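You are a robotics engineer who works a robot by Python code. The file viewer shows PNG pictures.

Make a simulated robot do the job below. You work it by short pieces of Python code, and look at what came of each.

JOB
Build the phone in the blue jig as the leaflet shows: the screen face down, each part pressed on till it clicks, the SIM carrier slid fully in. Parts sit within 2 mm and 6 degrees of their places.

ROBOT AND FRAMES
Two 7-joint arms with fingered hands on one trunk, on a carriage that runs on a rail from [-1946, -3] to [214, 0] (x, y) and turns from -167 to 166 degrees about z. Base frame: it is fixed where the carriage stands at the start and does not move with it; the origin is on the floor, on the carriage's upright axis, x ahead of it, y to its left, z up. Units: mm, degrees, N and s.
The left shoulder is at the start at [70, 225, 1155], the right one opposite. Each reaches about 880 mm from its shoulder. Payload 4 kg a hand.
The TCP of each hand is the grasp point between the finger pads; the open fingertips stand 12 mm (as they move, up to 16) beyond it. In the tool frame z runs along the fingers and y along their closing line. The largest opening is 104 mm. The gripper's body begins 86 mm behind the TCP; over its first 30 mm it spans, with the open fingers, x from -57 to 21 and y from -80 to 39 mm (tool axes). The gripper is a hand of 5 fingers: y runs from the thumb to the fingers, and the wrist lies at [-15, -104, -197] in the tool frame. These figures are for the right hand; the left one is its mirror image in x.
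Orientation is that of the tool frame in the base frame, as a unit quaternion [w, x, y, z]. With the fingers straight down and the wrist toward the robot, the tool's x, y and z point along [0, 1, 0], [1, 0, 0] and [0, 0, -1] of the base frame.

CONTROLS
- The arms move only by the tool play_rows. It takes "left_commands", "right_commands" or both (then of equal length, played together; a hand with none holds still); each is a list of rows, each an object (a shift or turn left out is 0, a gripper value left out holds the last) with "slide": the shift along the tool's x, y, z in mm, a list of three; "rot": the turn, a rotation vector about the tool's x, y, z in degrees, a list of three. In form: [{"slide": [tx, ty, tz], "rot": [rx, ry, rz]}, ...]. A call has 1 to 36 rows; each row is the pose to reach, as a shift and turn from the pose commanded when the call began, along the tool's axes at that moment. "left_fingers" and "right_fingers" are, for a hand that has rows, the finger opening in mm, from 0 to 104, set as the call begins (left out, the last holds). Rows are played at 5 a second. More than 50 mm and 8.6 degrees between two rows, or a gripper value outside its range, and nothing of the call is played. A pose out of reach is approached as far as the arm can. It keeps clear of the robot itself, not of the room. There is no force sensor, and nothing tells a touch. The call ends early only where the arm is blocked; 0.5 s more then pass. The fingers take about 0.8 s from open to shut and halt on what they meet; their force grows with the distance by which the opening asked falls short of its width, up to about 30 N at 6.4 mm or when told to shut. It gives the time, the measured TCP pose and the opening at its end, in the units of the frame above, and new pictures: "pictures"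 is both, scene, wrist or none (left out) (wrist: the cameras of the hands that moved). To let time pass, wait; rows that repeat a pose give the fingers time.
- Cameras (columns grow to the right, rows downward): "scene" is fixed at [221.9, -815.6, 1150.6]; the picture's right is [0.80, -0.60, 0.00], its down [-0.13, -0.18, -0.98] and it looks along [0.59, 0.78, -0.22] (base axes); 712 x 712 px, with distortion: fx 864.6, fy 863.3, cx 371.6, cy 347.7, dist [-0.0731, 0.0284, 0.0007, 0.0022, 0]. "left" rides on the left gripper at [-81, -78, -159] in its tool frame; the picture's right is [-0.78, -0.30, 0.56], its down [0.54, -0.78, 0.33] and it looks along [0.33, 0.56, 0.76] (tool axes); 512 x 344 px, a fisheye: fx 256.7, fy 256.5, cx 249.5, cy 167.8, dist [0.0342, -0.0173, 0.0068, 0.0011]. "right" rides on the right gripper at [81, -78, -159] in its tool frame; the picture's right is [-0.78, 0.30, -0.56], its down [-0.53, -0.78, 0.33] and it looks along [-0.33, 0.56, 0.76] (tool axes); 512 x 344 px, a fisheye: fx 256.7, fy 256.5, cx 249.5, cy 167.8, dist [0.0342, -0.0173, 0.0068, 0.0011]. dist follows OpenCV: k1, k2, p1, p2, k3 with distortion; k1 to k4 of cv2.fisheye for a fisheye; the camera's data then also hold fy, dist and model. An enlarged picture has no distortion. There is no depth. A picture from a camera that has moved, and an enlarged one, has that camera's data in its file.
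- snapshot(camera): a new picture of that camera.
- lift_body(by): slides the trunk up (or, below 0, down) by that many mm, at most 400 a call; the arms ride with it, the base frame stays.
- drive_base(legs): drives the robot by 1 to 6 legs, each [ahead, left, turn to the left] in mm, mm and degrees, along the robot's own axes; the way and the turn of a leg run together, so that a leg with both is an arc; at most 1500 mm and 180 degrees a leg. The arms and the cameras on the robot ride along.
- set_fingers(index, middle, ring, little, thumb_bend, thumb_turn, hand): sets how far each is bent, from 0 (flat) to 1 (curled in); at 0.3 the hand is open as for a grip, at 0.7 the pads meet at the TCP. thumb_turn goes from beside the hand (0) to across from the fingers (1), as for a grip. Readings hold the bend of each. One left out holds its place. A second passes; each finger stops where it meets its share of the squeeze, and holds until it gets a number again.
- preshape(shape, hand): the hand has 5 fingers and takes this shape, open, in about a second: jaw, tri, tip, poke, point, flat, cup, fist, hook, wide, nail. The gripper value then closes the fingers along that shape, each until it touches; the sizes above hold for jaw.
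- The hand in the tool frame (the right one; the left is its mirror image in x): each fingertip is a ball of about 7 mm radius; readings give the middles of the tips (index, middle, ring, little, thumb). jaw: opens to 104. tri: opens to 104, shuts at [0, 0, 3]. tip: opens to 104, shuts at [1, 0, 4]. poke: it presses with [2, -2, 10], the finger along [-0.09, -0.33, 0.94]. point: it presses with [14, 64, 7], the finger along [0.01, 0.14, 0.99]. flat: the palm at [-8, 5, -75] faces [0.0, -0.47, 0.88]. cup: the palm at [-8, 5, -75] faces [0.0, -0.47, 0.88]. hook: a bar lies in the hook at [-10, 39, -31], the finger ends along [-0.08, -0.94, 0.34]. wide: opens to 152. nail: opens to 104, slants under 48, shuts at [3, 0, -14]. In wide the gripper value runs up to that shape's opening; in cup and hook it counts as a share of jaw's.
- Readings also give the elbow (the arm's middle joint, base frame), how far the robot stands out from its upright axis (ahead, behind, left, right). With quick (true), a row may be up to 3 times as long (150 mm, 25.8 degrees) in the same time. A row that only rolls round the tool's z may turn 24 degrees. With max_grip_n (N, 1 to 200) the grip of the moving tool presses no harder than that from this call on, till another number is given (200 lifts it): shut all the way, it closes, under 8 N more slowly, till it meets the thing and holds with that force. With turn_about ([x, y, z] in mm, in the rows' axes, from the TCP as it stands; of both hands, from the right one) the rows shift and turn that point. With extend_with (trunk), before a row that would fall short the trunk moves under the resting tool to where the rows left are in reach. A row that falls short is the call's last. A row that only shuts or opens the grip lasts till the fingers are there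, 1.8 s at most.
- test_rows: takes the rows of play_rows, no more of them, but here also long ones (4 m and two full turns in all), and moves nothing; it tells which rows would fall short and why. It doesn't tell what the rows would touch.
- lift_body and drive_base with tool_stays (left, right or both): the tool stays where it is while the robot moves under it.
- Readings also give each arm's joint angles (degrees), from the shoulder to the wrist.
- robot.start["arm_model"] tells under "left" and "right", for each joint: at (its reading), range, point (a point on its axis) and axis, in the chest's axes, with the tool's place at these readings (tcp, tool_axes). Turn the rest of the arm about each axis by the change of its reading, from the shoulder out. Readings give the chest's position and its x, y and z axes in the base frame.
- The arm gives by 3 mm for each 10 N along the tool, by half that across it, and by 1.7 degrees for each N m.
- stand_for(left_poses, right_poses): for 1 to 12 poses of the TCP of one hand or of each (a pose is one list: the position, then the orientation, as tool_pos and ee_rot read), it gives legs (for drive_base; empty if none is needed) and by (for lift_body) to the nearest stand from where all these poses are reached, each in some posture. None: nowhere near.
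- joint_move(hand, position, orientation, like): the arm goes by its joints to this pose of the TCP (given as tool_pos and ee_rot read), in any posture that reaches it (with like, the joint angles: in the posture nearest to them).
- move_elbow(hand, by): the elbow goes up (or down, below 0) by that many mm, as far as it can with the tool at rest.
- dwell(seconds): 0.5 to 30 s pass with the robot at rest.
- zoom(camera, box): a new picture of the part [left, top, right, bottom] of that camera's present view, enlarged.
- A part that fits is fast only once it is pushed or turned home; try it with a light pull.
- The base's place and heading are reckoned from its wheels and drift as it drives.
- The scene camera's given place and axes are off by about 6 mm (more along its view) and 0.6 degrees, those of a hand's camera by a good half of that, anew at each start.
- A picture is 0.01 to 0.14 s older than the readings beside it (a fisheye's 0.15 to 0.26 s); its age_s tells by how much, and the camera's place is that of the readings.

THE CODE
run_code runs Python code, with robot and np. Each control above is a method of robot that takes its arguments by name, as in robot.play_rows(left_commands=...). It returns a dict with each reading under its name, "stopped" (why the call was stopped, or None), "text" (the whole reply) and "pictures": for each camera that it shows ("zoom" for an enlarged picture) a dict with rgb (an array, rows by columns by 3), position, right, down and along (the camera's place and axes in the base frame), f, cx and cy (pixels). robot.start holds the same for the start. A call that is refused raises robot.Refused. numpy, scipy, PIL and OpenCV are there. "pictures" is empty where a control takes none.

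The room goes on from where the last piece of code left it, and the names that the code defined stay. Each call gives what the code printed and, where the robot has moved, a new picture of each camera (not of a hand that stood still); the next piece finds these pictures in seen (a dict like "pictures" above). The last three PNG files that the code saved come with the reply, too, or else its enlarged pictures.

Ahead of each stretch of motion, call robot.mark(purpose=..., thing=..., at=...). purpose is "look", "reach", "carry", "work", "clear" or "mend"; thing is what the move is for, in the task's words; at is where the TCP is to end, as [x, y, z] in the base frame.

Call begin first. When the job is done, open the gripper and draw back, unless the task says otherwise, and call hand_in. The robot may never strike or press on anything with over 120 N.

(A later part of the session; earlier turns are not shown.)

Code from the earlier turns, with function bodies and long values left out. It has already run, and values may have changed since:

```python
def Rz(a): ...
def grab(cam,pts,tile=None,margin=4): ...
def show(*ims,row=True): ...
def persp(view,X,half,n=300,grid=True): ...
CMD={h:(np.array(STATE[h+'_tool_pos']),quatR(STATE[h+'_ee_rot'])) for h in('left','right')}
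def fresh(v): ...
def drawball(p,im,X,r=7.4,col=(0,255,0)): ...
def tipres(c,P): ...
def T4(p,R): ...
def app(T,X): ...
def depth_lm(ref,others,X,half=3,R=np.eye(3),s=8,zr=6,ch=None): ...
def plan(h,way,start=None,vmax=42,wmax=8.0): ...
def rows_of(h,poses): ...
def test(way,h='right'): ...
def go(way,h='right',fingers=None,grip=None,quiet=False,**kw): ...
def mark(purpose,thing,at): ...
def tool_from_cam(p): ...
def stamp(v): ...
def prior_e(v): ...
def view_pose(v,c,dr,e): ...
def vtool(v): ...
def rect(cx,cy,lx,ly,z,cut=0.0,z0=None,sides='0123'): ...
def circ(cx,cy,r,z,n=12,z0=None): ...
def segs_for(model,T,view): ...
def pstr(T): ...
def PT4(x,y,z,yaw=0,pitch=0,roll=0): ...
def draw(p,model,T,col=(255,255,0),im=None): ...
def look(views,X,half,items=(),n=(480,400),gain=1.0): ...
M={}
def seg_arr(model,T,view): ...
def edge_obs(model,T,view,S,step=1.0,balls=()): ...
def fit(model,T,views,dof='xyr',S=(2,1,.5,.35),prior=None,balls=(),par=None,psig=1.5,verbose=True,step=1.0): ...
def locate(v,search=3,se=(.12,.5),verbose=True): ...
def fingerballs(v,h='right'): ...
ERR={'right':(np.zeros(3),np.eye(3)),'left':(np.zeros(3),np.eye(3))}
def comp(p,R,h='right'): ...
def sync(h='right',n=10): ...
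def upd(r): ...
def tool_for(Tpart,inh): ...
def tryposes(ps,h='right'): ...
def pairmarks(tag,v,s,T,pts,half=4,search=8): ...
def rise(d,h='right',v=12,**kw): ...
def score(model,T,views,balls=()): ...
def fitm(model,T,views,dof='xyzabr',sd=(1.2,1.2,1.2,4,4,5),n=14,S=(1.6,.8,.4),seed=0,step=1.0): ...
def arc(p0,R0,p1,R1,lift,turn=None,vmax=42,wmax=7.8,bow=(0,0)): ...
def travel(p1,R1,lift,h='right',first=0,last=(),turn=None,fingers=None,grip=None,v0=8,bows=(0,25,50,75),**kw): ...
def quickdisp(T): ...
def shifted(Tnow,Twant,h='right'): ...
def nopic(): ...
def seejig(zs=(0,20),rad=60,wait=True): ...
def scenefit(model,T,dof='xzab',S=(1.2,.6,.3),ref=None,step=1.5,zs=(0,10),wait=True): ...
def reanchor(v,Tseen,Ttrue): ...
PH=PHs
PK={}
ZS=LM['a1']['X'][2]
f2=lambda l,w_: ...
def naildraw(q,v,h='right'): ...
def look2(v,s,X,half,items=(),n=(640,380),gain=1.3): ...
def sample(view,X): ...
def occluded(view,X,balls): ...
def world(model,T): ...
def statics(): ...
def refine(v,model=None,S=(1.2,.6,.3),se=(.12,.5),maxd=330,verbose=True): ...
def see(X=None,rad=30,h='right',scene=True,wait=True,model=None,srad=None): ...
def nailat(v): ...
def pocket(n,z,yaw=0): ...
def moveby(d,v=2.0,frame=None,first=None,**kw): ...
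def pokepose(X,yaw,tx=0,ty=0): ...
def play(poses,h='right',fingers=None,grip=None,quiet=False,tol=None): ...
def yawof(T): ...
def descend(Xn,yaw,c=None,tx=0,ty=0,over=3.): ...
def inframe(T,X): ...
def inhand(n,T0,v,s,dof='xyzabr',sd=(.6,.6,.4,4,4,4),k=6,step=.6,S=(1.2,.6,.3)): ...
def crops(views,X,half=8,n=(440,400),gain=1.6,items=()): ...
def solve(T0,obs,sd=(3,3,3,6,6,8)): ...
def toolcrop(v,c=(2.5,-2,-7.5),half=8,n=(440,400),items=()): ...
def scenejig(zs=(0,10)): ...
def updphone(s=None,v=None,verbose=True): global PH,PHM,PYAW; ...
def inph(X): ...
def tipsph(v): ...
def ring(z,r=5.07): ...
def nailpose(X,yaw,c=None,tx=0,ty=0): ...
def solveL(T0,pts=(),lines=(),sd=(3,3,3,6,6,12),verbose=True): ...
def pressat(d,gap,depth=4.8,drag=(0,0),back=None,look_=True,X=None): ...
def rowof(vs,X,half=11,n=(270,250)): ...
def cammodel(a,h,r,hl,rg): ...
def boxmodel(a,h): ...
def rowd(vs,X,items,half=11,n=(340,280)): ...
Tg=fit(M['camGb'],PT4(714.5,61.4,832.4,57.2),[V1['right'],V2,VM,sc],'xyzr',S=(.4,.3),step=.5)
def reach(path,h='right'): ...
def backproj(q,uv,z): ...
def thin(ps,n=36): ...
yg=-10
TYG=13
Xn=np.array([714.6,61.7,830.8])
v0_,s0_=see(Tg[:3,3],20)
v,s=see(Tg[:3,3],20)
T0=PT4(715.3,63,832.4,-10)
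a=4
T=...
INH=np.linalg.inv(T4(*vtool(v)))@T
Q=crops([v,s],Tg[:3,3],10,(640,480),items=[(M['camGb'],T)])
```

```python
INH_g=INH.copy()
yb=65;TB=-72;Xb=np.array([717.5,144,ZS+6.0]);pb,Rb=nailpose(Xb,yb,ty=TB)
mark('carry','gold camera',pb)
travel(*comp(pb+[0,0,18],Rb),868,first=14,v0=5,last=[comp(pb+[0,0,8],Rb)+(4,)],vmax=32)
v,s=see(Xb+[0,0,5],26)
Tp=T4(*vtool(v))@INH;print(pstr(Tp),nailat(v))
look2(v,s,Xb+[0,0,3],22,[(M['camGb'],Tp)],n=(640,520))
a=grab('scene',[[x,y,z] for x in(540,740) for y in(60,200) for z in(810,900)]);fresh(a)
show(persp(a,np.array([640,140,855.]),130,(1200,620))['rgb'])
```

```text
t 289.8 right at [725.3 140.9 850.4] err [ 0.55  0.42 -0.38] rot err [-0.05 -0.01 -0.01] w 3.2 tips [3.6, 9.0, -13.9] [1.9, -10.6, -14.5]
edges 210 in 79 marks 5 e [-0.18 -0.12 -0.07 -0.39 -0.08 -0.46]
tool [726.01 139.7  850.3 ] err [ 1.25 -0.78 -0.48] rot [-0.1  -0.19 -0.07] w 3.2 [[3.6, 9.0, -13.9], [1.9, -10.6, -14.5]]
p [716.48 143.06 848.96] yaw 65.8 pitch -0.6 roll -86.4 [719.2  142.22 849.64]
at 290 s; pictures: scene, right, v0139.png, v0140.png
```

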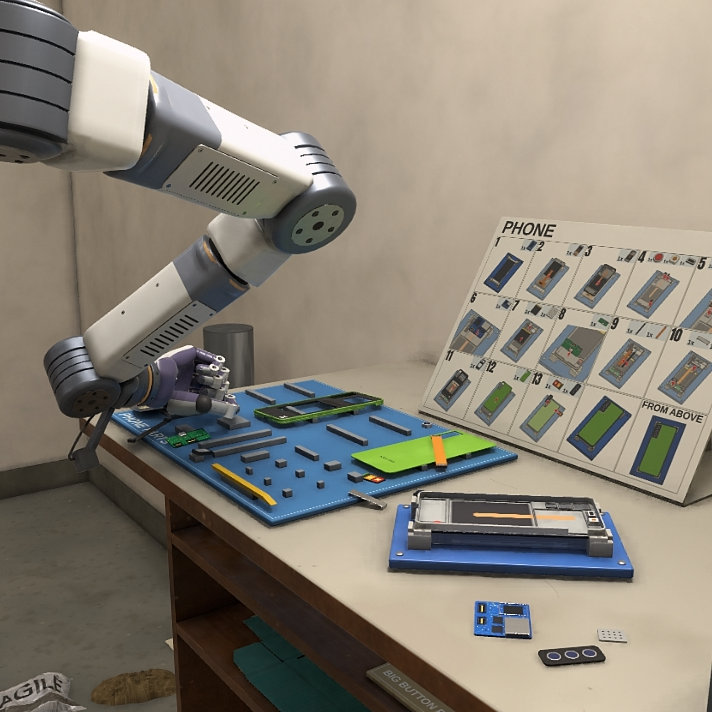

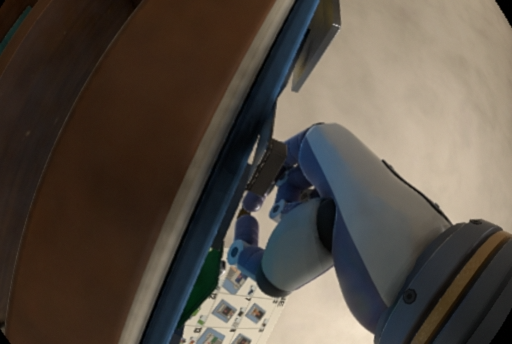

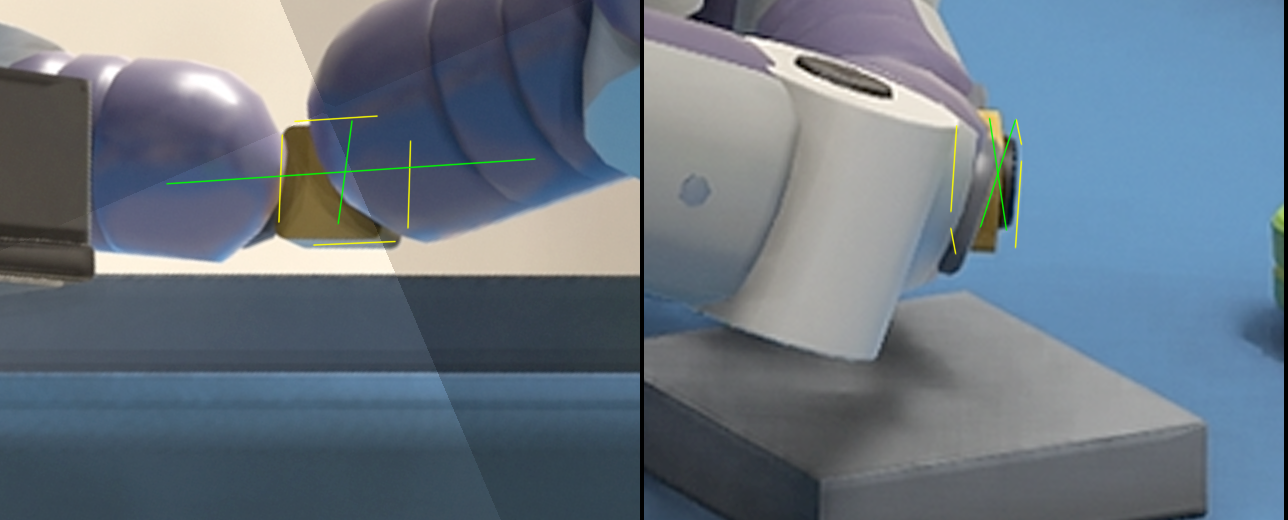

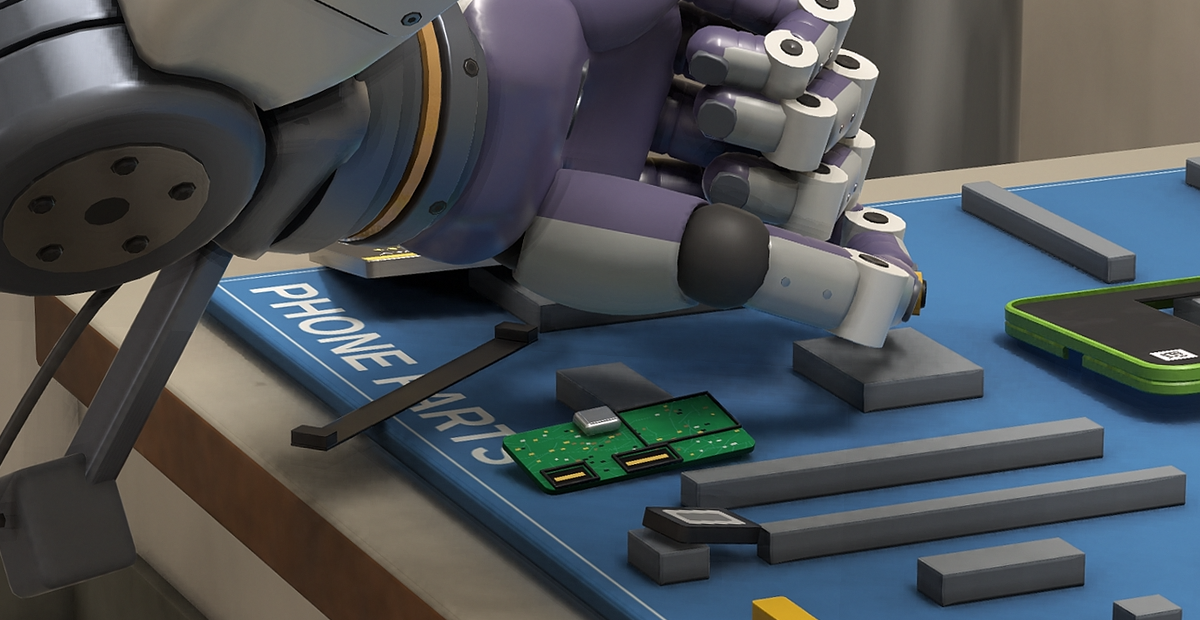

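```python
p,R=CMD['right']
go([(p+[-.5,.5,-5.5],R,2.8),(p+[-.5,.5,-9.0],R,1.2)],quiet=True)
upd(robot.dwell(seconds=0.5))
s=fresh(grab('scene',[Xb+[a,b,c] for a in(-20,20) for b in(-20,20) for c in(-10,15)]))
look([s],Xb,16,[(rect(713.44,146.42,29.87,35.79,ZS),np.eye(4))],n=(800,600),gain=1.4)
```

```text
at 292 s; pictures: scene, right, v0141.png
```

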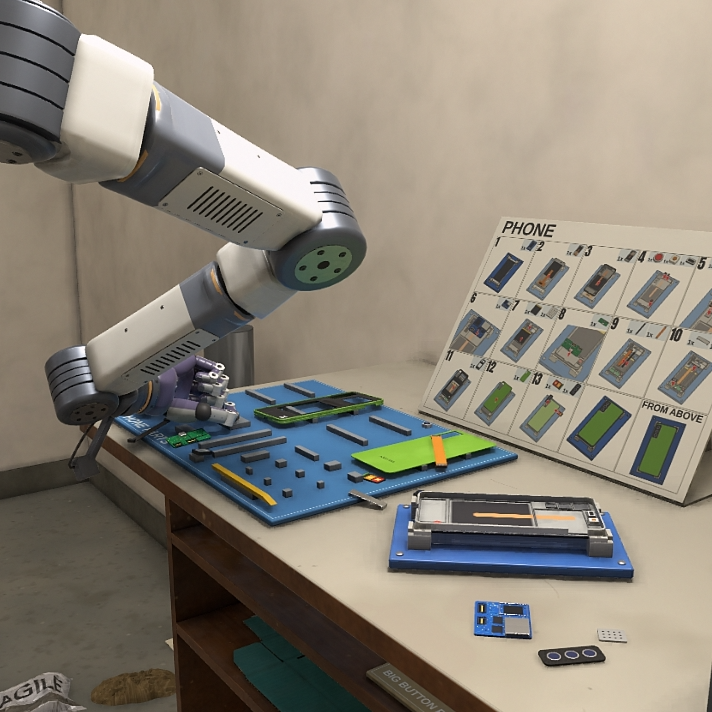

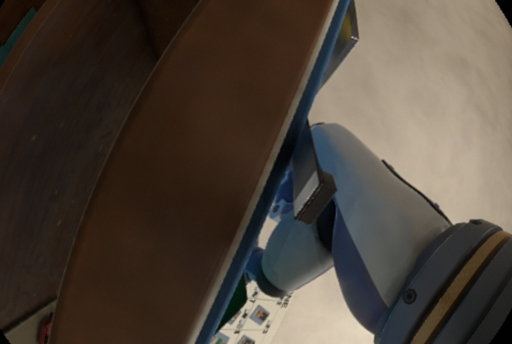

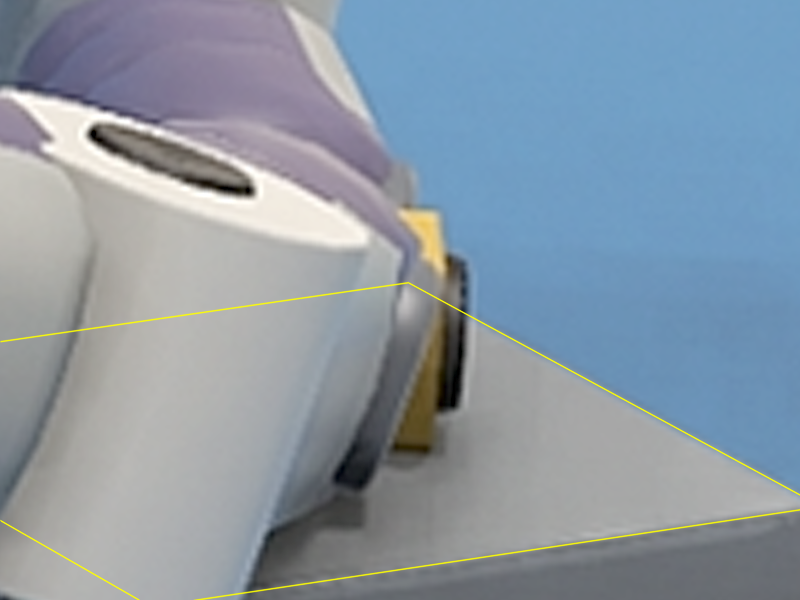

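```python
play([CMD['right']]*2,fingers=13,quiet=True)
upd(robot.dwell(seconds=0.5))
s=fresh(grab('scene',[Xb+[a,b,c] for a in(-20,20) for b in(-20,20) for c in(-10,15)]))
look([s],Xb,16,[(rect(713.44,146.42,29.87,35.79,ZS),np.eye(4))],n=(600,450),gain=1.4)
```

```text
at 294 s; pictures: scene, right, v0142.png
```

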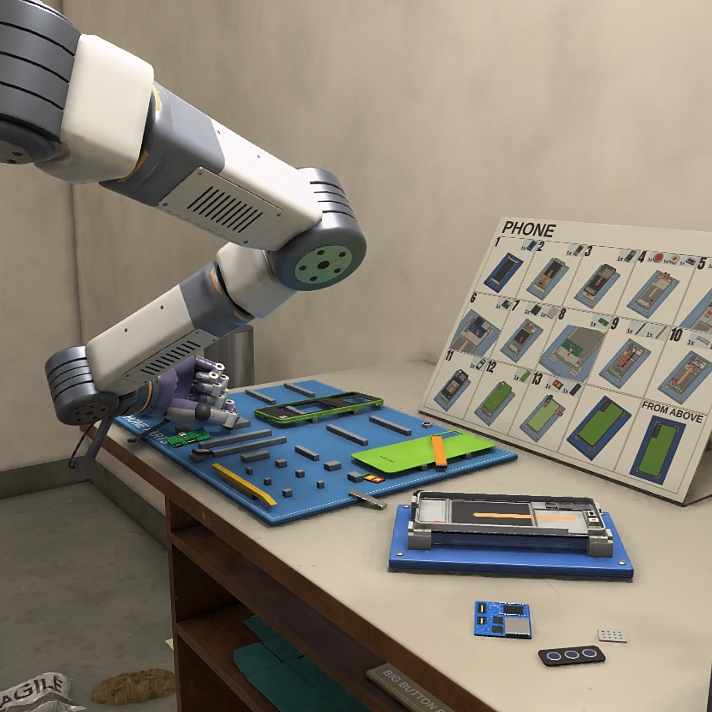

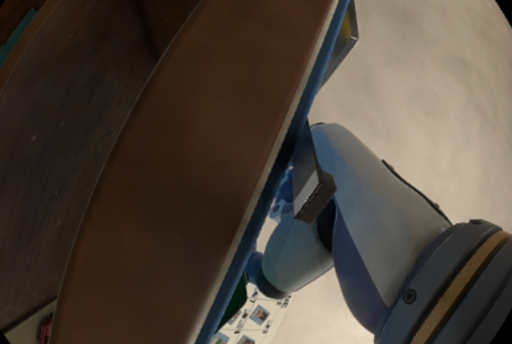

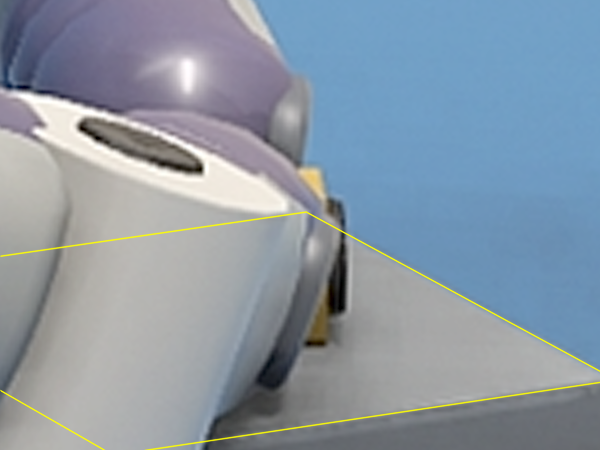

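```python
yn=yb-90;u=Rz(yn)[:,0];Xc=np.array([716.5,144,ZS+4])
Xh=Xc-7.5*u;Xh[2]=ZS+13;pn,Rn=nailpose(Xh,yn)
mark('work','gold camera',pn-[0,0,7])
ERR['right']=(np.array([-0.5,0.5,-1.3]),np.eye(3))
travel(*comp(pn+[0,0,5],Rn),856,first=14,v0=6,last=[comp(pn,Rn)+(3,)],fingers=22)
v,s=see(Xc,26);print(nailat(v))
Tside=PT4(*(Xc+2*u),yn,90,0)
Q=crops([v,s],Xc+[0,0,3],17,(640,520),items=[(M['camG'],Tside)])
```

```text
t 298.9 right at [709.4 143.5 842.5] err [-0.16 -0.38  0.66] rot err [-0.1  -0.06  0.09] w 22.4 tips [1.5, 19.2, -14.1] [2.9, -18.3, -15.5]
edges 563 in 428 marks 12 e [ 0.06  0.02  0.05  0.12 -0.12 -1.21]
tool [708.72 144.23 840.47] err [-0.85  0.35 -1.37] rot [-0.06 -0.    0.16] w 22.4 [[1.5, 19.2, -14.1], [2.9, -18.3, -15.5]]
[709.35 147.03 847.17]
at 299 s; pictures: scene, right, v0143.png
```

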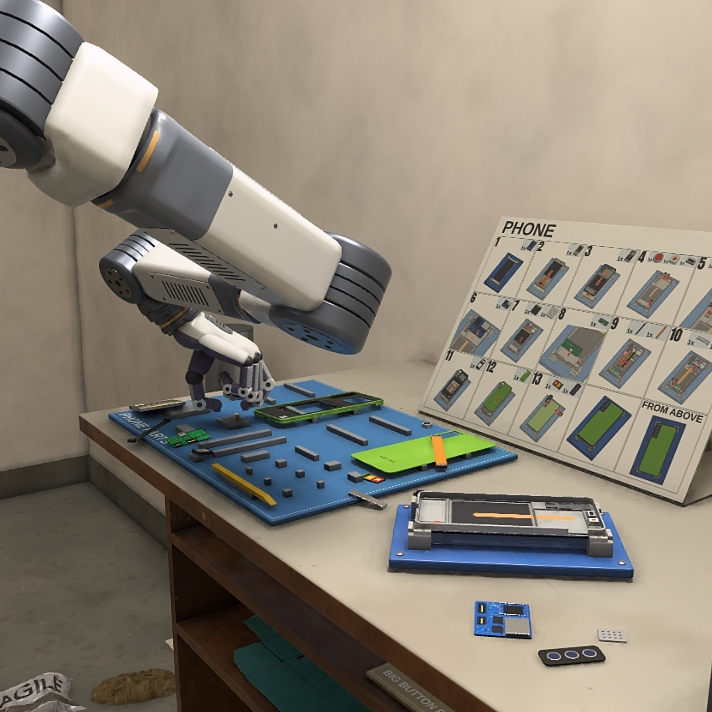

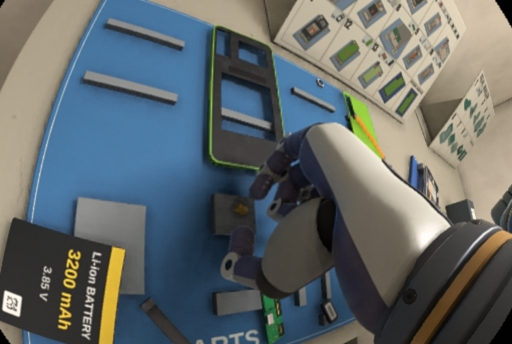

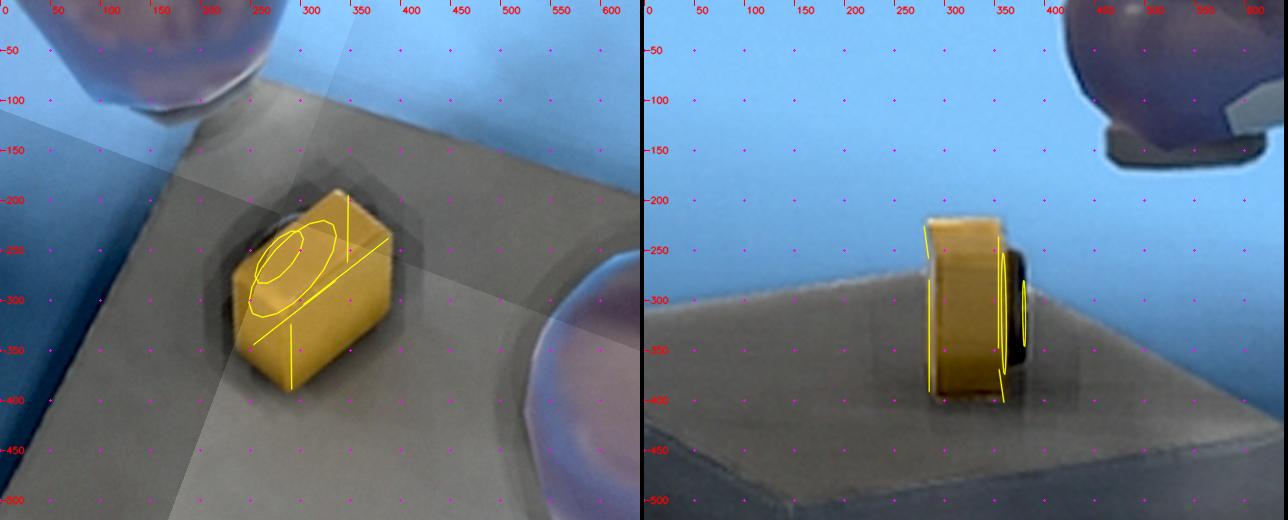

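```python
p,R=CMD['right'];dz=np.array([0,0,1.])
go([(p-6.3*dz-1.0*u,R,2.5),(p-6.3*dz-4.0*u,R,1.5),(p-4.8*dz-9.3*u,R,1.4)],quiet=True)
Xf=Xc-5.8*u;Xh=np.r_[Xf[:2],ZS+10];pn,Rn=nailpose(Xh,yn)
mark('reach','gold camera',pn-[0,0,8])
go([comp(pn,Rn)+(4,)],quiet=True)
v,s=see(Xf,24);print(nailat(v))
M['camG']=cammodel(8,3.65,3.1,1.25,1.7)
T=fitm(M['camG'],PT4(Xf[0],Xf[1],ZS+3.65,yn),[v,s],'xyr',sd=(1.5,1.5,0,0,0,6),n=12,step=.4)
Q=crops([v,s],Xf+[0,0,1],17,(640,520),items=[(M['camG'],T)])
```

```text
edges 557 in 441 marks 12 e [ 0.    0.09 -0.05 -0.98 -0.05 -0.13]
tool [710.63 143.72 837.68] err [-0.82  0.41 -1.23] rot [-0.14 -0.   -0.18] w 22.4 [[1.5, 19.2, -14.1], [2.9, -18.3, -15.5]]
[711.29 146.51 844.38]
scores [25, 23, 22, 22, 22]
fit p [715.79 147.08 837.89] yaw -2.5 pitch 0.0 roll 0.0 pts [56, 41] in [41, 21] med 0.08
at 303 s; pictures: scene, v0144.png
```

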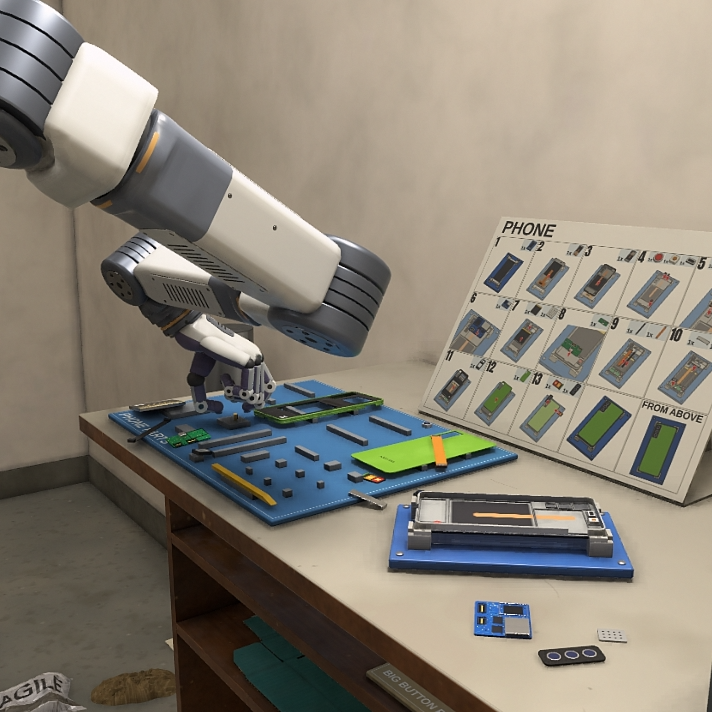

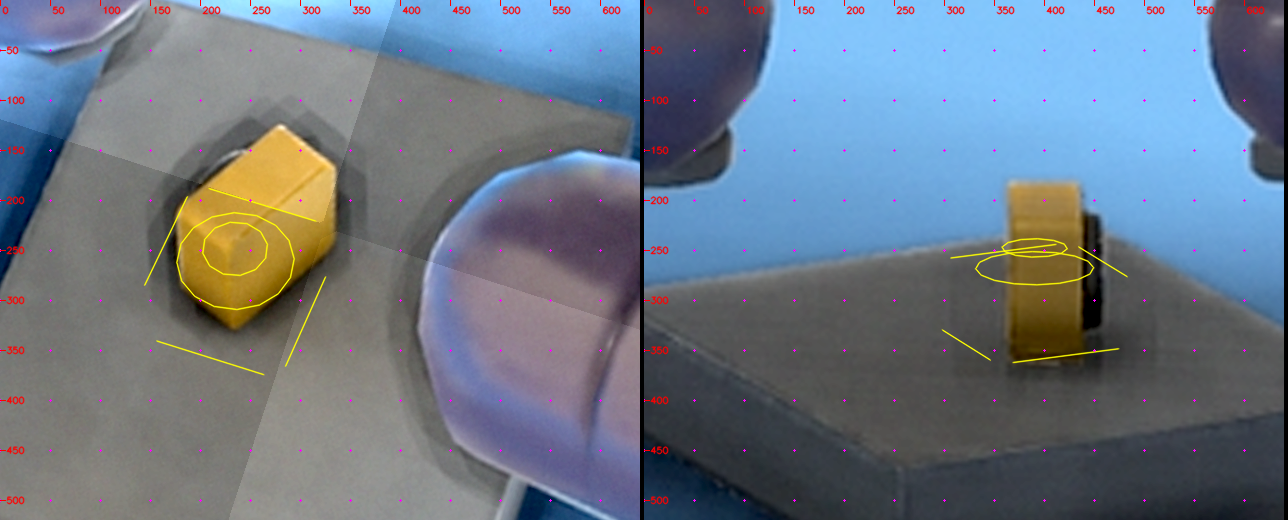

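```python
p,R=CMD['right'];mark('mend','gold camera',p-15*u-4*dz)
go([(p-4.4*dz-4.0*u,R,3),(p-4.5*dz-7.5*u,R,1.8),(p-4.0*dz-15.5*u,R,1.6)],quiet=True)
v,s=see(Xf,24);print(nailat(v))
Q=crops([v,s],Xf+[0,0,1],17,(640,520))
```

```text
edges 485 in 340 marks 11 e [-0.01  0.07 -0.01 -1.01 -0.44  0.28]
tool [696.71 150.16 834.07] err [-0.69  0.3  -0.84] rot [-0.13 -0.03 -0.17] w 22.4 [[1.5, 19.2, -14.1], [2.9, -18.3, -15.5]]
[697.36 152.95 840.76]
at 306 s; pictures: scene, right, v0145.png
```

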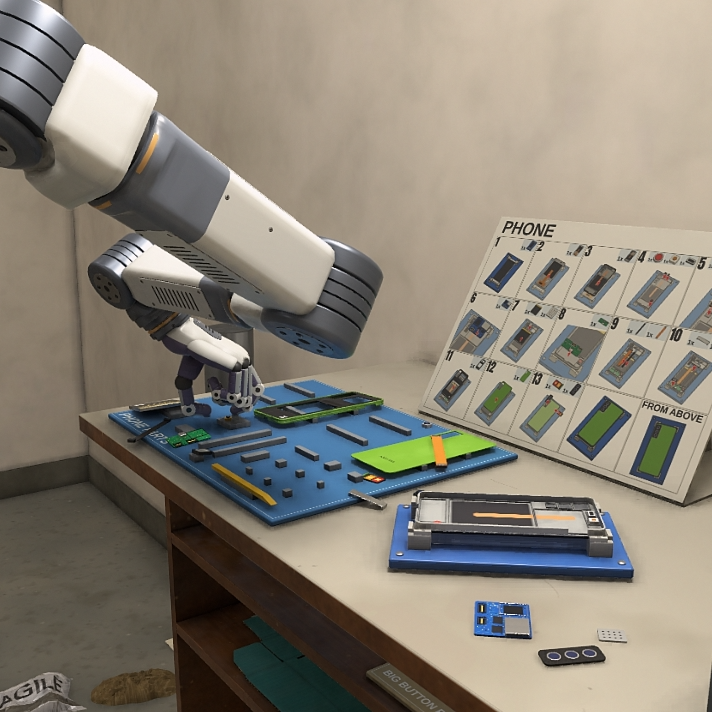

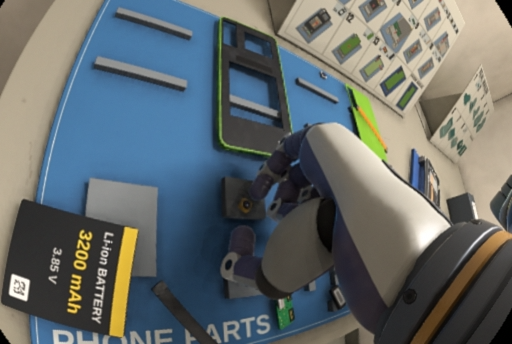

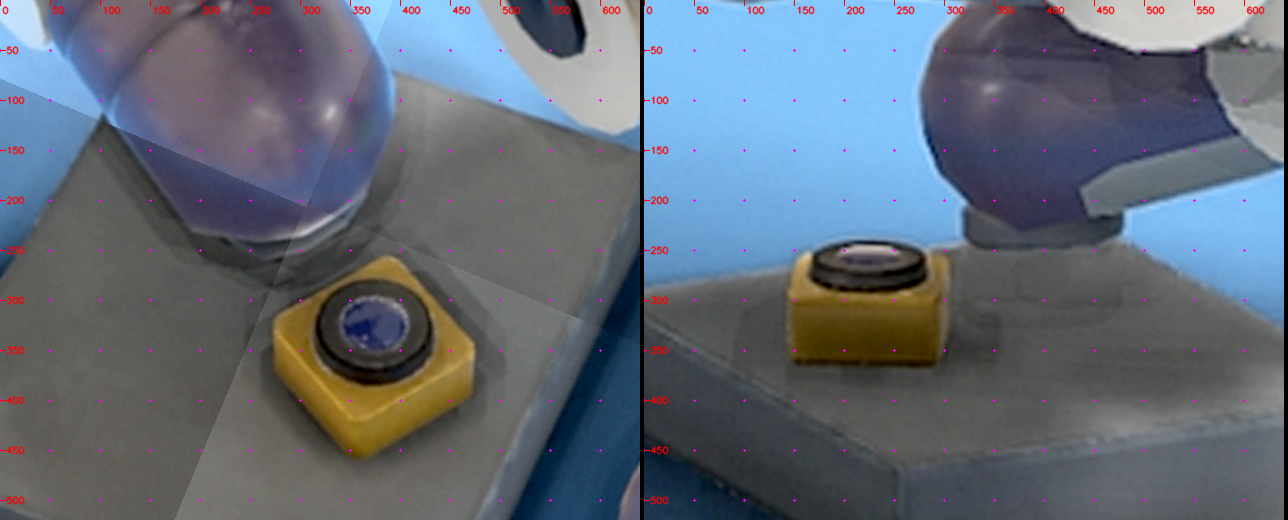

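```python
X0=Xf-5.2*u
T=fitm(M['camG'],PT4(X0[0],X0[1],ZS+3.65,yn-4),[v,s],'xyzr',sd=(.7,.7,.2,0,0,4),n=8,step=.4)
Q=crops([v,s],T[:3,3],9,(500,400),items=[(M['camG'],T)])
Tg2=T
```

```text
scores [76, 75, 75, 75, 75]
fit p [706.93 149.18 838.08] yaw -31.4 pitch 0.0 roll 0.0 pts [125, 128] in [104, 93] med 0.06
at 306 s; pictures: v0146.png
```

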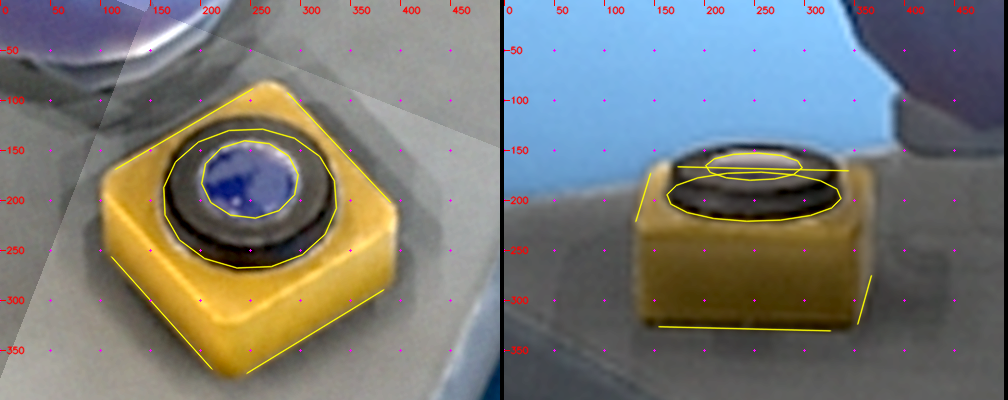

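```python
yn=-31.4;Xn=np.r_[Tg2[:2,3],836.4];pn,Rn=nailpose(Xn,yn)
mark('reach','gold camera',pn)
go([comp(pn+[0,0,5],Rn)+(4,)],quiet=True)
go([comp(pn+[0,0,2.5],Rn)+(2.5,),comp(pn,Rn)+(1.3,)],fingers=9,quiet=True)
play([CMD['right']],fingers=0,grip=3,quiet=True)
v,s=see(Tg2[:3,3],20);print(nailat(v))
T,INH=inhand('camG',Tg2,v,s,'xyzabr',sd=(.5,.5,.2,2,2,3),k=8,step=.3,S=(.9,.5,.3))
Q=crops([v,s],Tg2[:3,3],10,(640,480),items=[(M['camG'],T)])
```

```text
edges 519 in 381 marks 10 e [-0.03  0.    0.03 -0.77  0.    0.33]
tool [705.47 146.22 829.94] err [-1.21  0.04 -0.6 ] rot [-0.14 -0.09 -0.07] w 3.1 [[3.9, 6.9, -13.0], [1.8, -10.5, -14.6]]
[706.41 148.92 836.64]
scores [27, 27, 23, 22, 22]
fit p [707.79 149.42 838.11] yaw -36.6 pitch 0.2 roll -15.7 pts [41, 74] in [33, 63] med 0.05 
in hand p [3.95 0.33 -8.17] yaw 95.3 pitch -0.2 roll 164.3
at 310 s; pictures: scene, right, v0147.png
```

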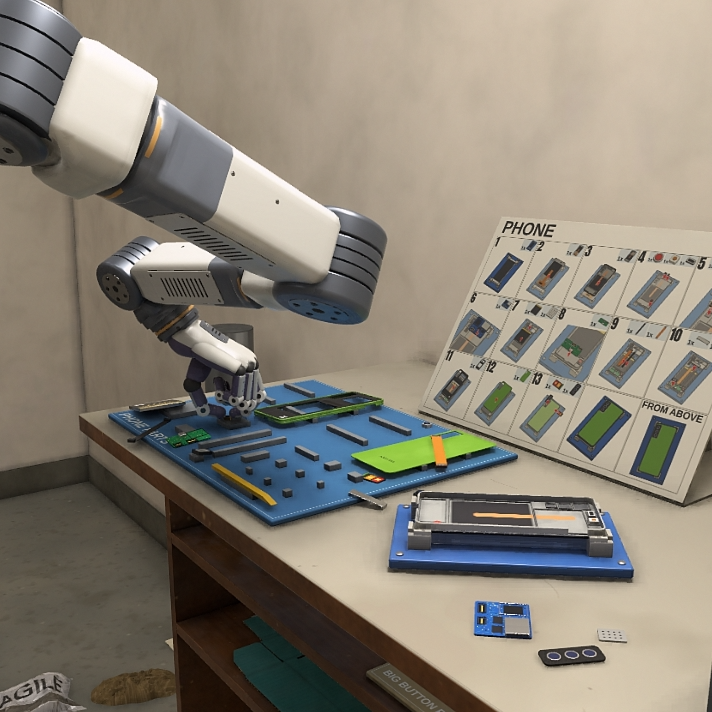

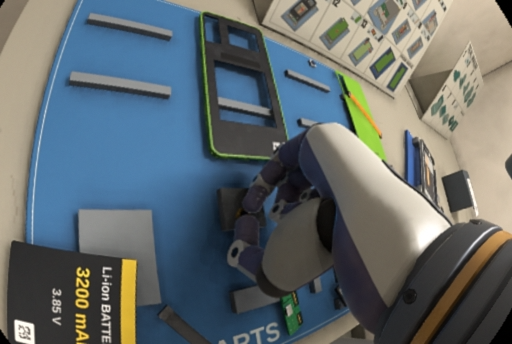

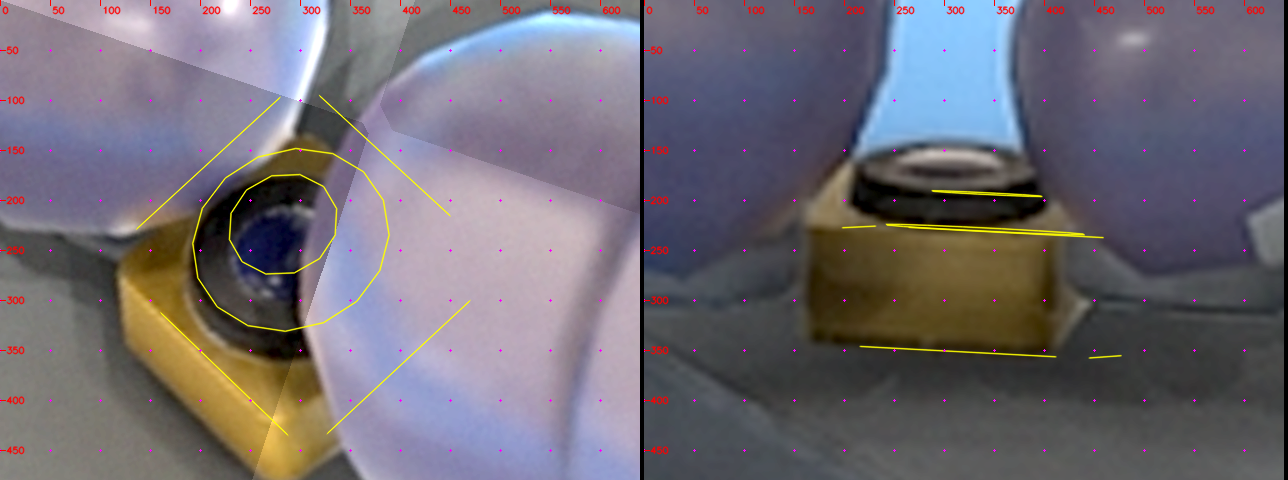

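```python
T=fit(M['camG'],PT4(706.2,149.6,838.05,-32),[v,s],'xyzr',S=(.6,.4,.3),step=.3,prior=[1,1,.3,3,3,3])
INH=np.linalg.inv(T4(*vtool(v)))@T;print(pstr(INH))
Q=crops([v,s],Tg2[:3,3],10,(640,480),items=[(M['camG'],T)])
```

```text
fit p [705.89 149.57 837.76] yaw -32.5 pitch 0.0 roll 0.0 pts [27, 80] in [15, 57] med 0.08 
p [3.08 -1.38 -7.82] yaw 91.2 pitch -0.1 roll 180.0
at 310 s; pictures: v0148.png
```

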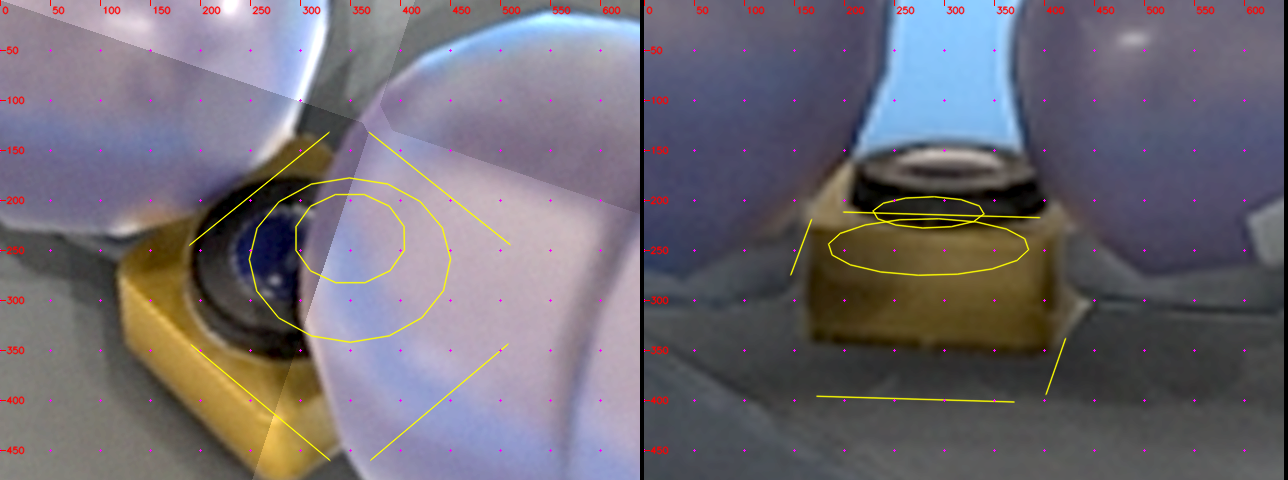

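```python
h_=3.65
T=solveL(PT4(707,151,838.3,-34),[(Q[0],(0,0,1.25),(283,250)),(Q[1],(0,0,1.25),(303,163))],[(Q[0],(a,a,0),(-a,a,0),[(135,285),(265,408)]),(Q[0],(a,a,-h_),(-a,a,-h_),[(135,352),(255,468)]),(Q[0],(a,a,0),(a,-a,0),[(135,250),(295,137)]),
 (Q[1],(a,-a,0),(-a,-a,0),[(170,225),(405,232)]),(Q[1],(a,-a,-h_),(-a,-a,-h_),[(175,342),(400,352)]),(Q[1],(-a,-a,0),(-a,-a,-h_),[(163,280)])],sd=(2,2,1,8,8,12)) if isinstance(a,(int,float)) else None
if T is None:
    a=4
    T=solveL(PT4(707,151,838.3,-34),[(Q[0],(0,0,1.25),(283,250)),(Q[1],(0,0,1.25),(303,163))],[(Q[0],(a,a,0),(-a,a,0),[(135,285),(265,408)]),(Q[0],(a,a,-h_),(-a,a,-h_),[(135,352),(255,468)]),(Q[0],(a,a,0),(a,-a,0),[(135,250),(295,137)]),
 (Q[1],(a,-a,0),(-a,-a,0),[(170,225),(405,232)]),(Q[1],(a,-a,-h_),(-a,-a,-h_),[(175,342),(400,352)]),(Q[1],(-a,-a,0),(-a,-a,-h_),[(163,280)])],sd=(2,2,1,8,8,12))
INH=np.linalg.inv(T4(*vtool(v)))@T;print(pstr(INH))
Q=crops([v,s],Tg2[:3,3],10,(640,480),items=[(M['camG'],T)])
```

```text
solved p [707.42 151.14 838.82] yaw -35.8 pitch -0.2 roll -1.1 res [ 0.22  0.01  0.07 -0.08 -0.14 -0.11 -0.    0.06  0.08  0.19  0.08  0.17 -0.05 -0.06 -0.14]
p [5.22 -0.89 -8.88] yaw 94.5 pitch 0.1 roll 178.9
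at 310 s; pictures: v0149.png
```

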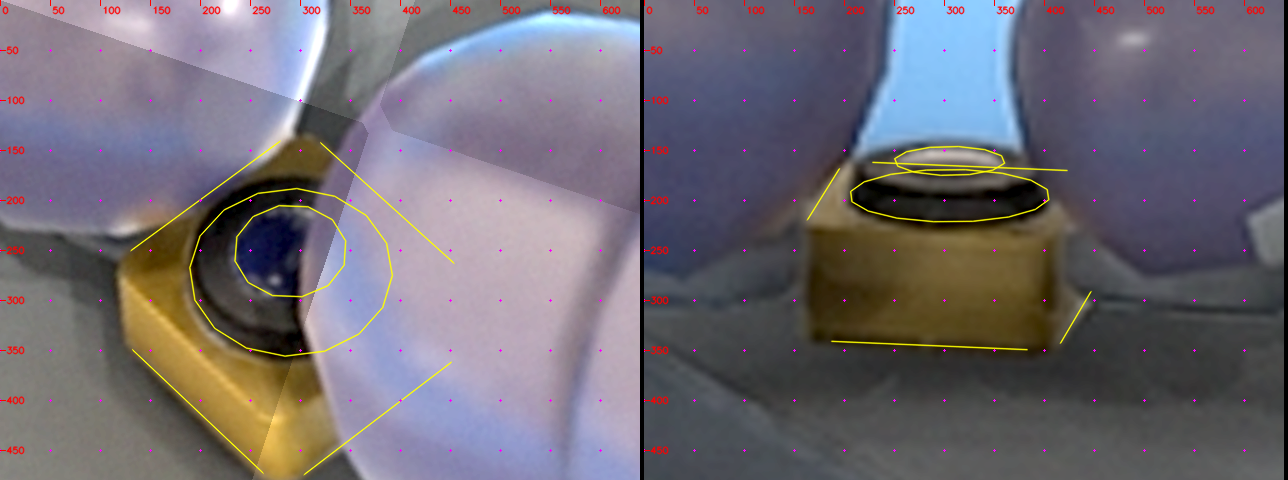

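```python
INH_g=INH.copy()
Tw=pocket('camG',10.5,0);pg,Rg=tool_for(Tw,INH);print(pg,yawof(T4(pg,Rg))-90)
mark('carry','gold camera',pg-[0,0,5.5])
ERR['right']=(np.array([-0.5,-0.3,-0.9]),np.eye(3))
travel(*comp(pg+[0,0,9],Rg),890,first=14,v0=5,last=[comp(pg,Rg)+(4.5,)],vmax=32)
v,s=see(Tw[:3,3],24)
Tp=T4(*vtool(v))@INH;print(pstr(np.linalg.inv(PH)@Tp))
Q=crops([v,s],Tp[:3,3]-[0,0,4],12,(640,560),items=[(M['camG'],Tp),(rect(0,0,8.8,8.8,1.2),pocket('camG',0,0))])
```

```text
[ 797.9  -317.7   849.79] -37.48931651350405
t 314.4 right at [ 798.9 -317.1  850.3] err [ 0.5   0.3  -0.39] rot err [-0.1   0.29 -0.15] w 2.5 tips [3.9, 6.9, -13.0] [1.8, -10.5, -14.6]
edges 463 in 305 marks 6 e [-0.02 -0.02  0.01 -1.26 -0.44  0.16]
tool [ 797.34 -316.65  850.03] err [-1.06  0.75 -0.66] rot [-0.02  0.24 -0.11] w 2.5 [[3.9, 6.9, -13.0], [1.8, -10.5, -14.6]]
p [40.48 26.27 10.73] yaw -0.1 pitch 0.2 roll -0.2
at 315 s; pictures: scene, right, v0150.png
```

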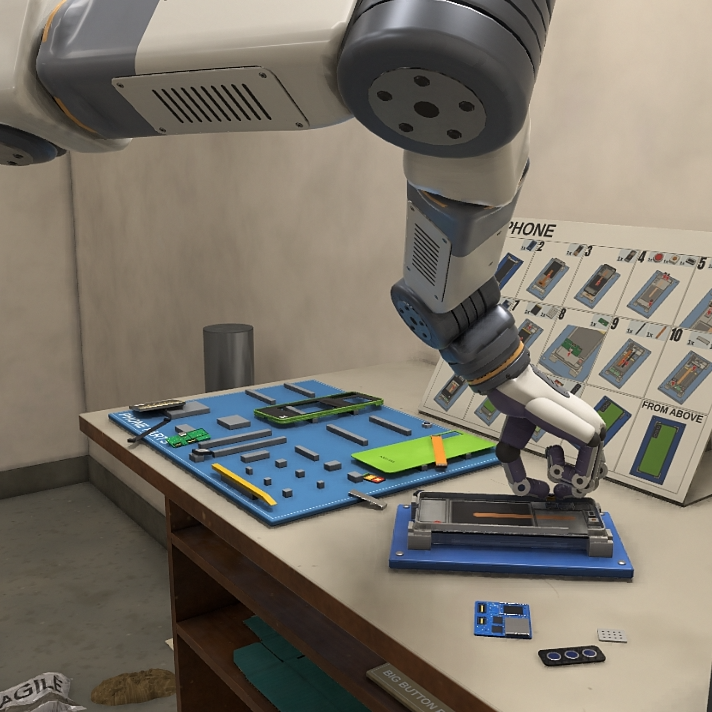

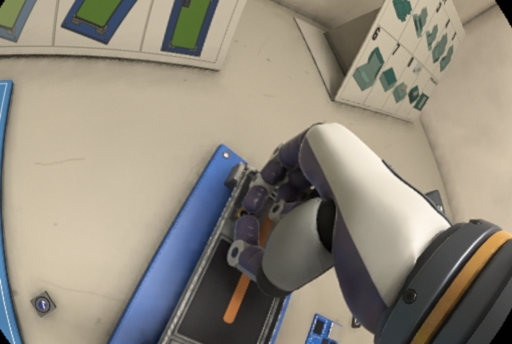

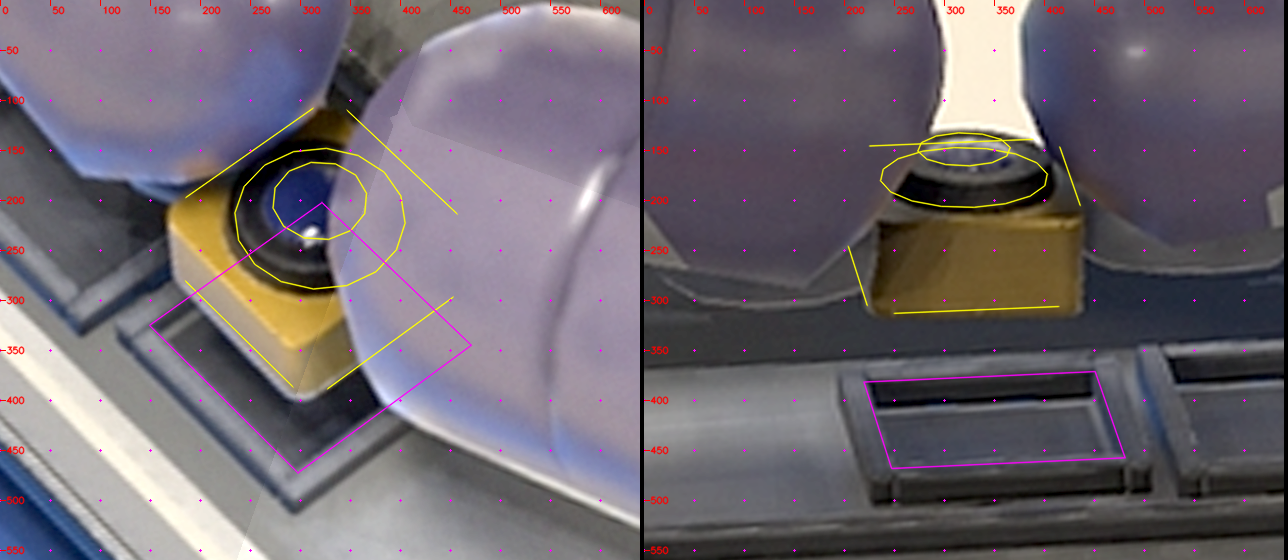

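```python
T=fit(M['camG'],Tp@PT4(.2,.1,-.25),[v,s],'xyzabr',S=(.4,.3),step=.3,prior=[.5,.5,.5,2,2,2]);INH=np.linalg.inv(T4(*vtool(v)))@T
d=np.r_[PK['camG'][:2],5.2]-inph(T[:3,3]);print(d)
moveby(d,v=1.5,first=-2)
v,s=see(Tw[:3,3],20)
Tp=T4(*vtool(v))@INH
T=fit(M['camG'],Tp,[v,s],'xyzabr',S=(.5,.3),step=.3,prior=[.5,.5,.5,2,2,2]);print(pstr(np.linalg.inv(PH)@Tp),pstr(np.linalg.inv(PH)@T))
Q=crops([v,s],Tp[:3,3]-[0,0,2],10,(640,480),items=[(M['camG'],T),(rect(0,0,10.4,10.4,1.2),pocket('camG',0,0))])
```

```text
fit p [800.08 -312.03 858.59] yaw -44.0 pitch 1.8 roll -1.0 pts [57, 43] in [55, 37] med 0.03 
[ 0.9  -0.72 -5.12]
edges 442 in 279 marks 5 e [ 0.05 -0.09  0.02 -0.99  0.16 -0.41]
tool [ 797.25 -317.76  844.12] err [-1.33  0.78 -1.45] rot [-0.04  0.23 -0.1 ] w 2.8 [[3.9, 6.9, -13.0], [1.8, -10.5, -14.6]]
fit p [799.87 -313.13 852.76] yaw -45.1 pitch 3.3 roll 0.6 pts [56, 40] in [51, 26] med 0.04 
p [41.34 25.67 4.41] yaw -2.0 pitch 1.7 roll -1.0 p [41.25 25.59 4.50] yaw -3.1 pitch 3.3 roll 0.6
at 317 s; pictures: scene, right, v0151.png
```

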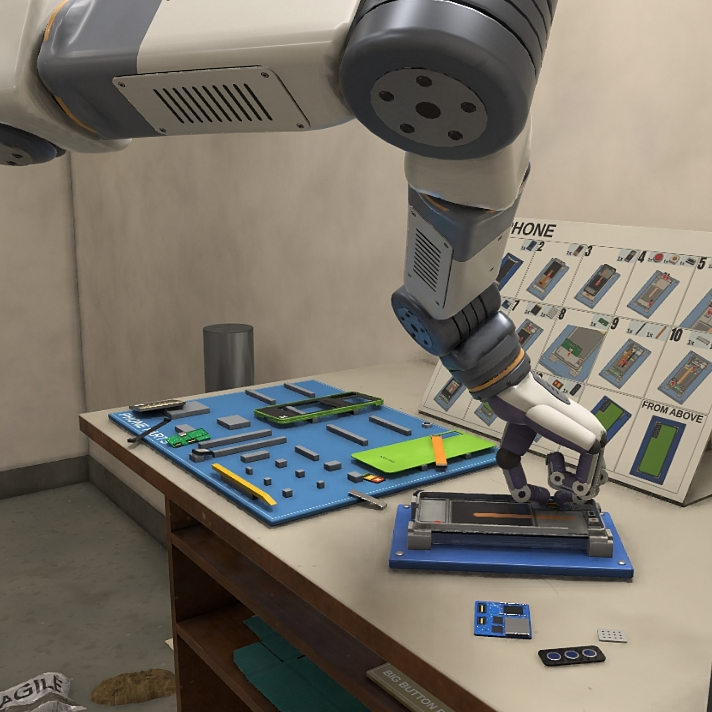

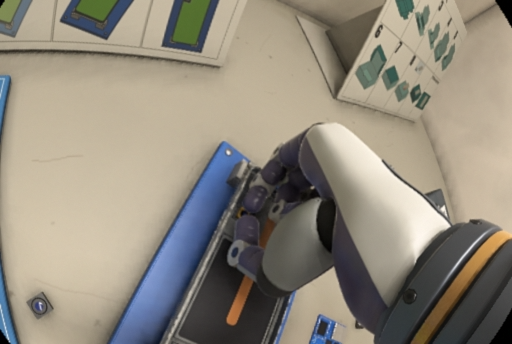

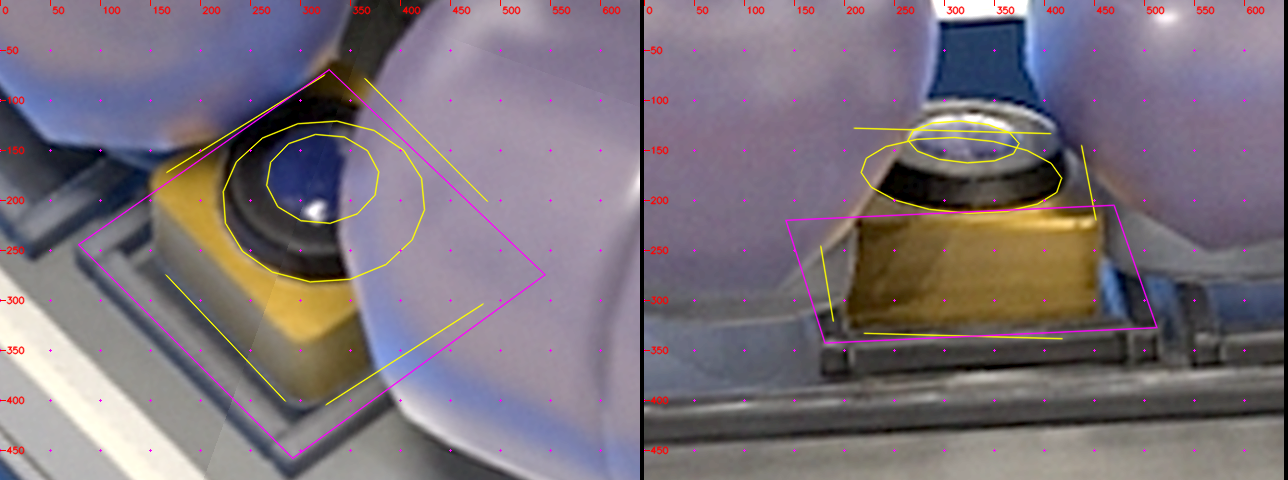

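```python
Tg3=T.copy()
play([CMD['right']],fingers=8,quiet=True)
p,R=CMD['right'];mark('work','gold camera',p+[0,0,-3])
nz=inph(nailat(v));print(nz)
d=PH[:3,:3]@np.r_[np.array(PK['camG'][:2])-nz[:2],0]
go([(p+[0,0,3],R,3),(p+d+[0,0,7],R,4)],quiet=True)
play([CMD['right']],fingers=0,grip=10,quiet=True)
v,s=see(Tg3[:3,3],20);print(inph(nailat(v)))
T=fit(M['camG'],pocket('camG',4.85),[v,s],'xyzr',S=(.6,.4,.3),step=.3,prior=[.5,.5,.5,2,2,3]);print(pstr(np.linalg.inv(PH)@T))
look2(v,s,T[:3,3]+[0,0,2],12,[(M['camG'],T)],n=(640,480))
```

```text
[41.62 23.03  2.6 ]
edges 438 in 308 marks 6 e [ 0.01 -0.02  0.03 -1.61 -0.13 -0.79]
tool [ 798.55 -316.19  850.9 ] err [-1.87  0.23 -1.67] rot [-0.05  0.25 -0.13] w 0.0 [[8.5, 2.3, -14.8], [2.4, -5.7, -16.2]]
[41.53 25.07  9.38]
fit p [799.93 -312.95 853.19] yaw -45.7 pitch 0.0 roll 0.0 pts [45, 176] in [36, 140] med 0.06 
p [41.17 25.76 4.92] yaw -3.7 pitch 0.0 roll 0.0
at 320 s; pictures: scene, right, v0152.png
```

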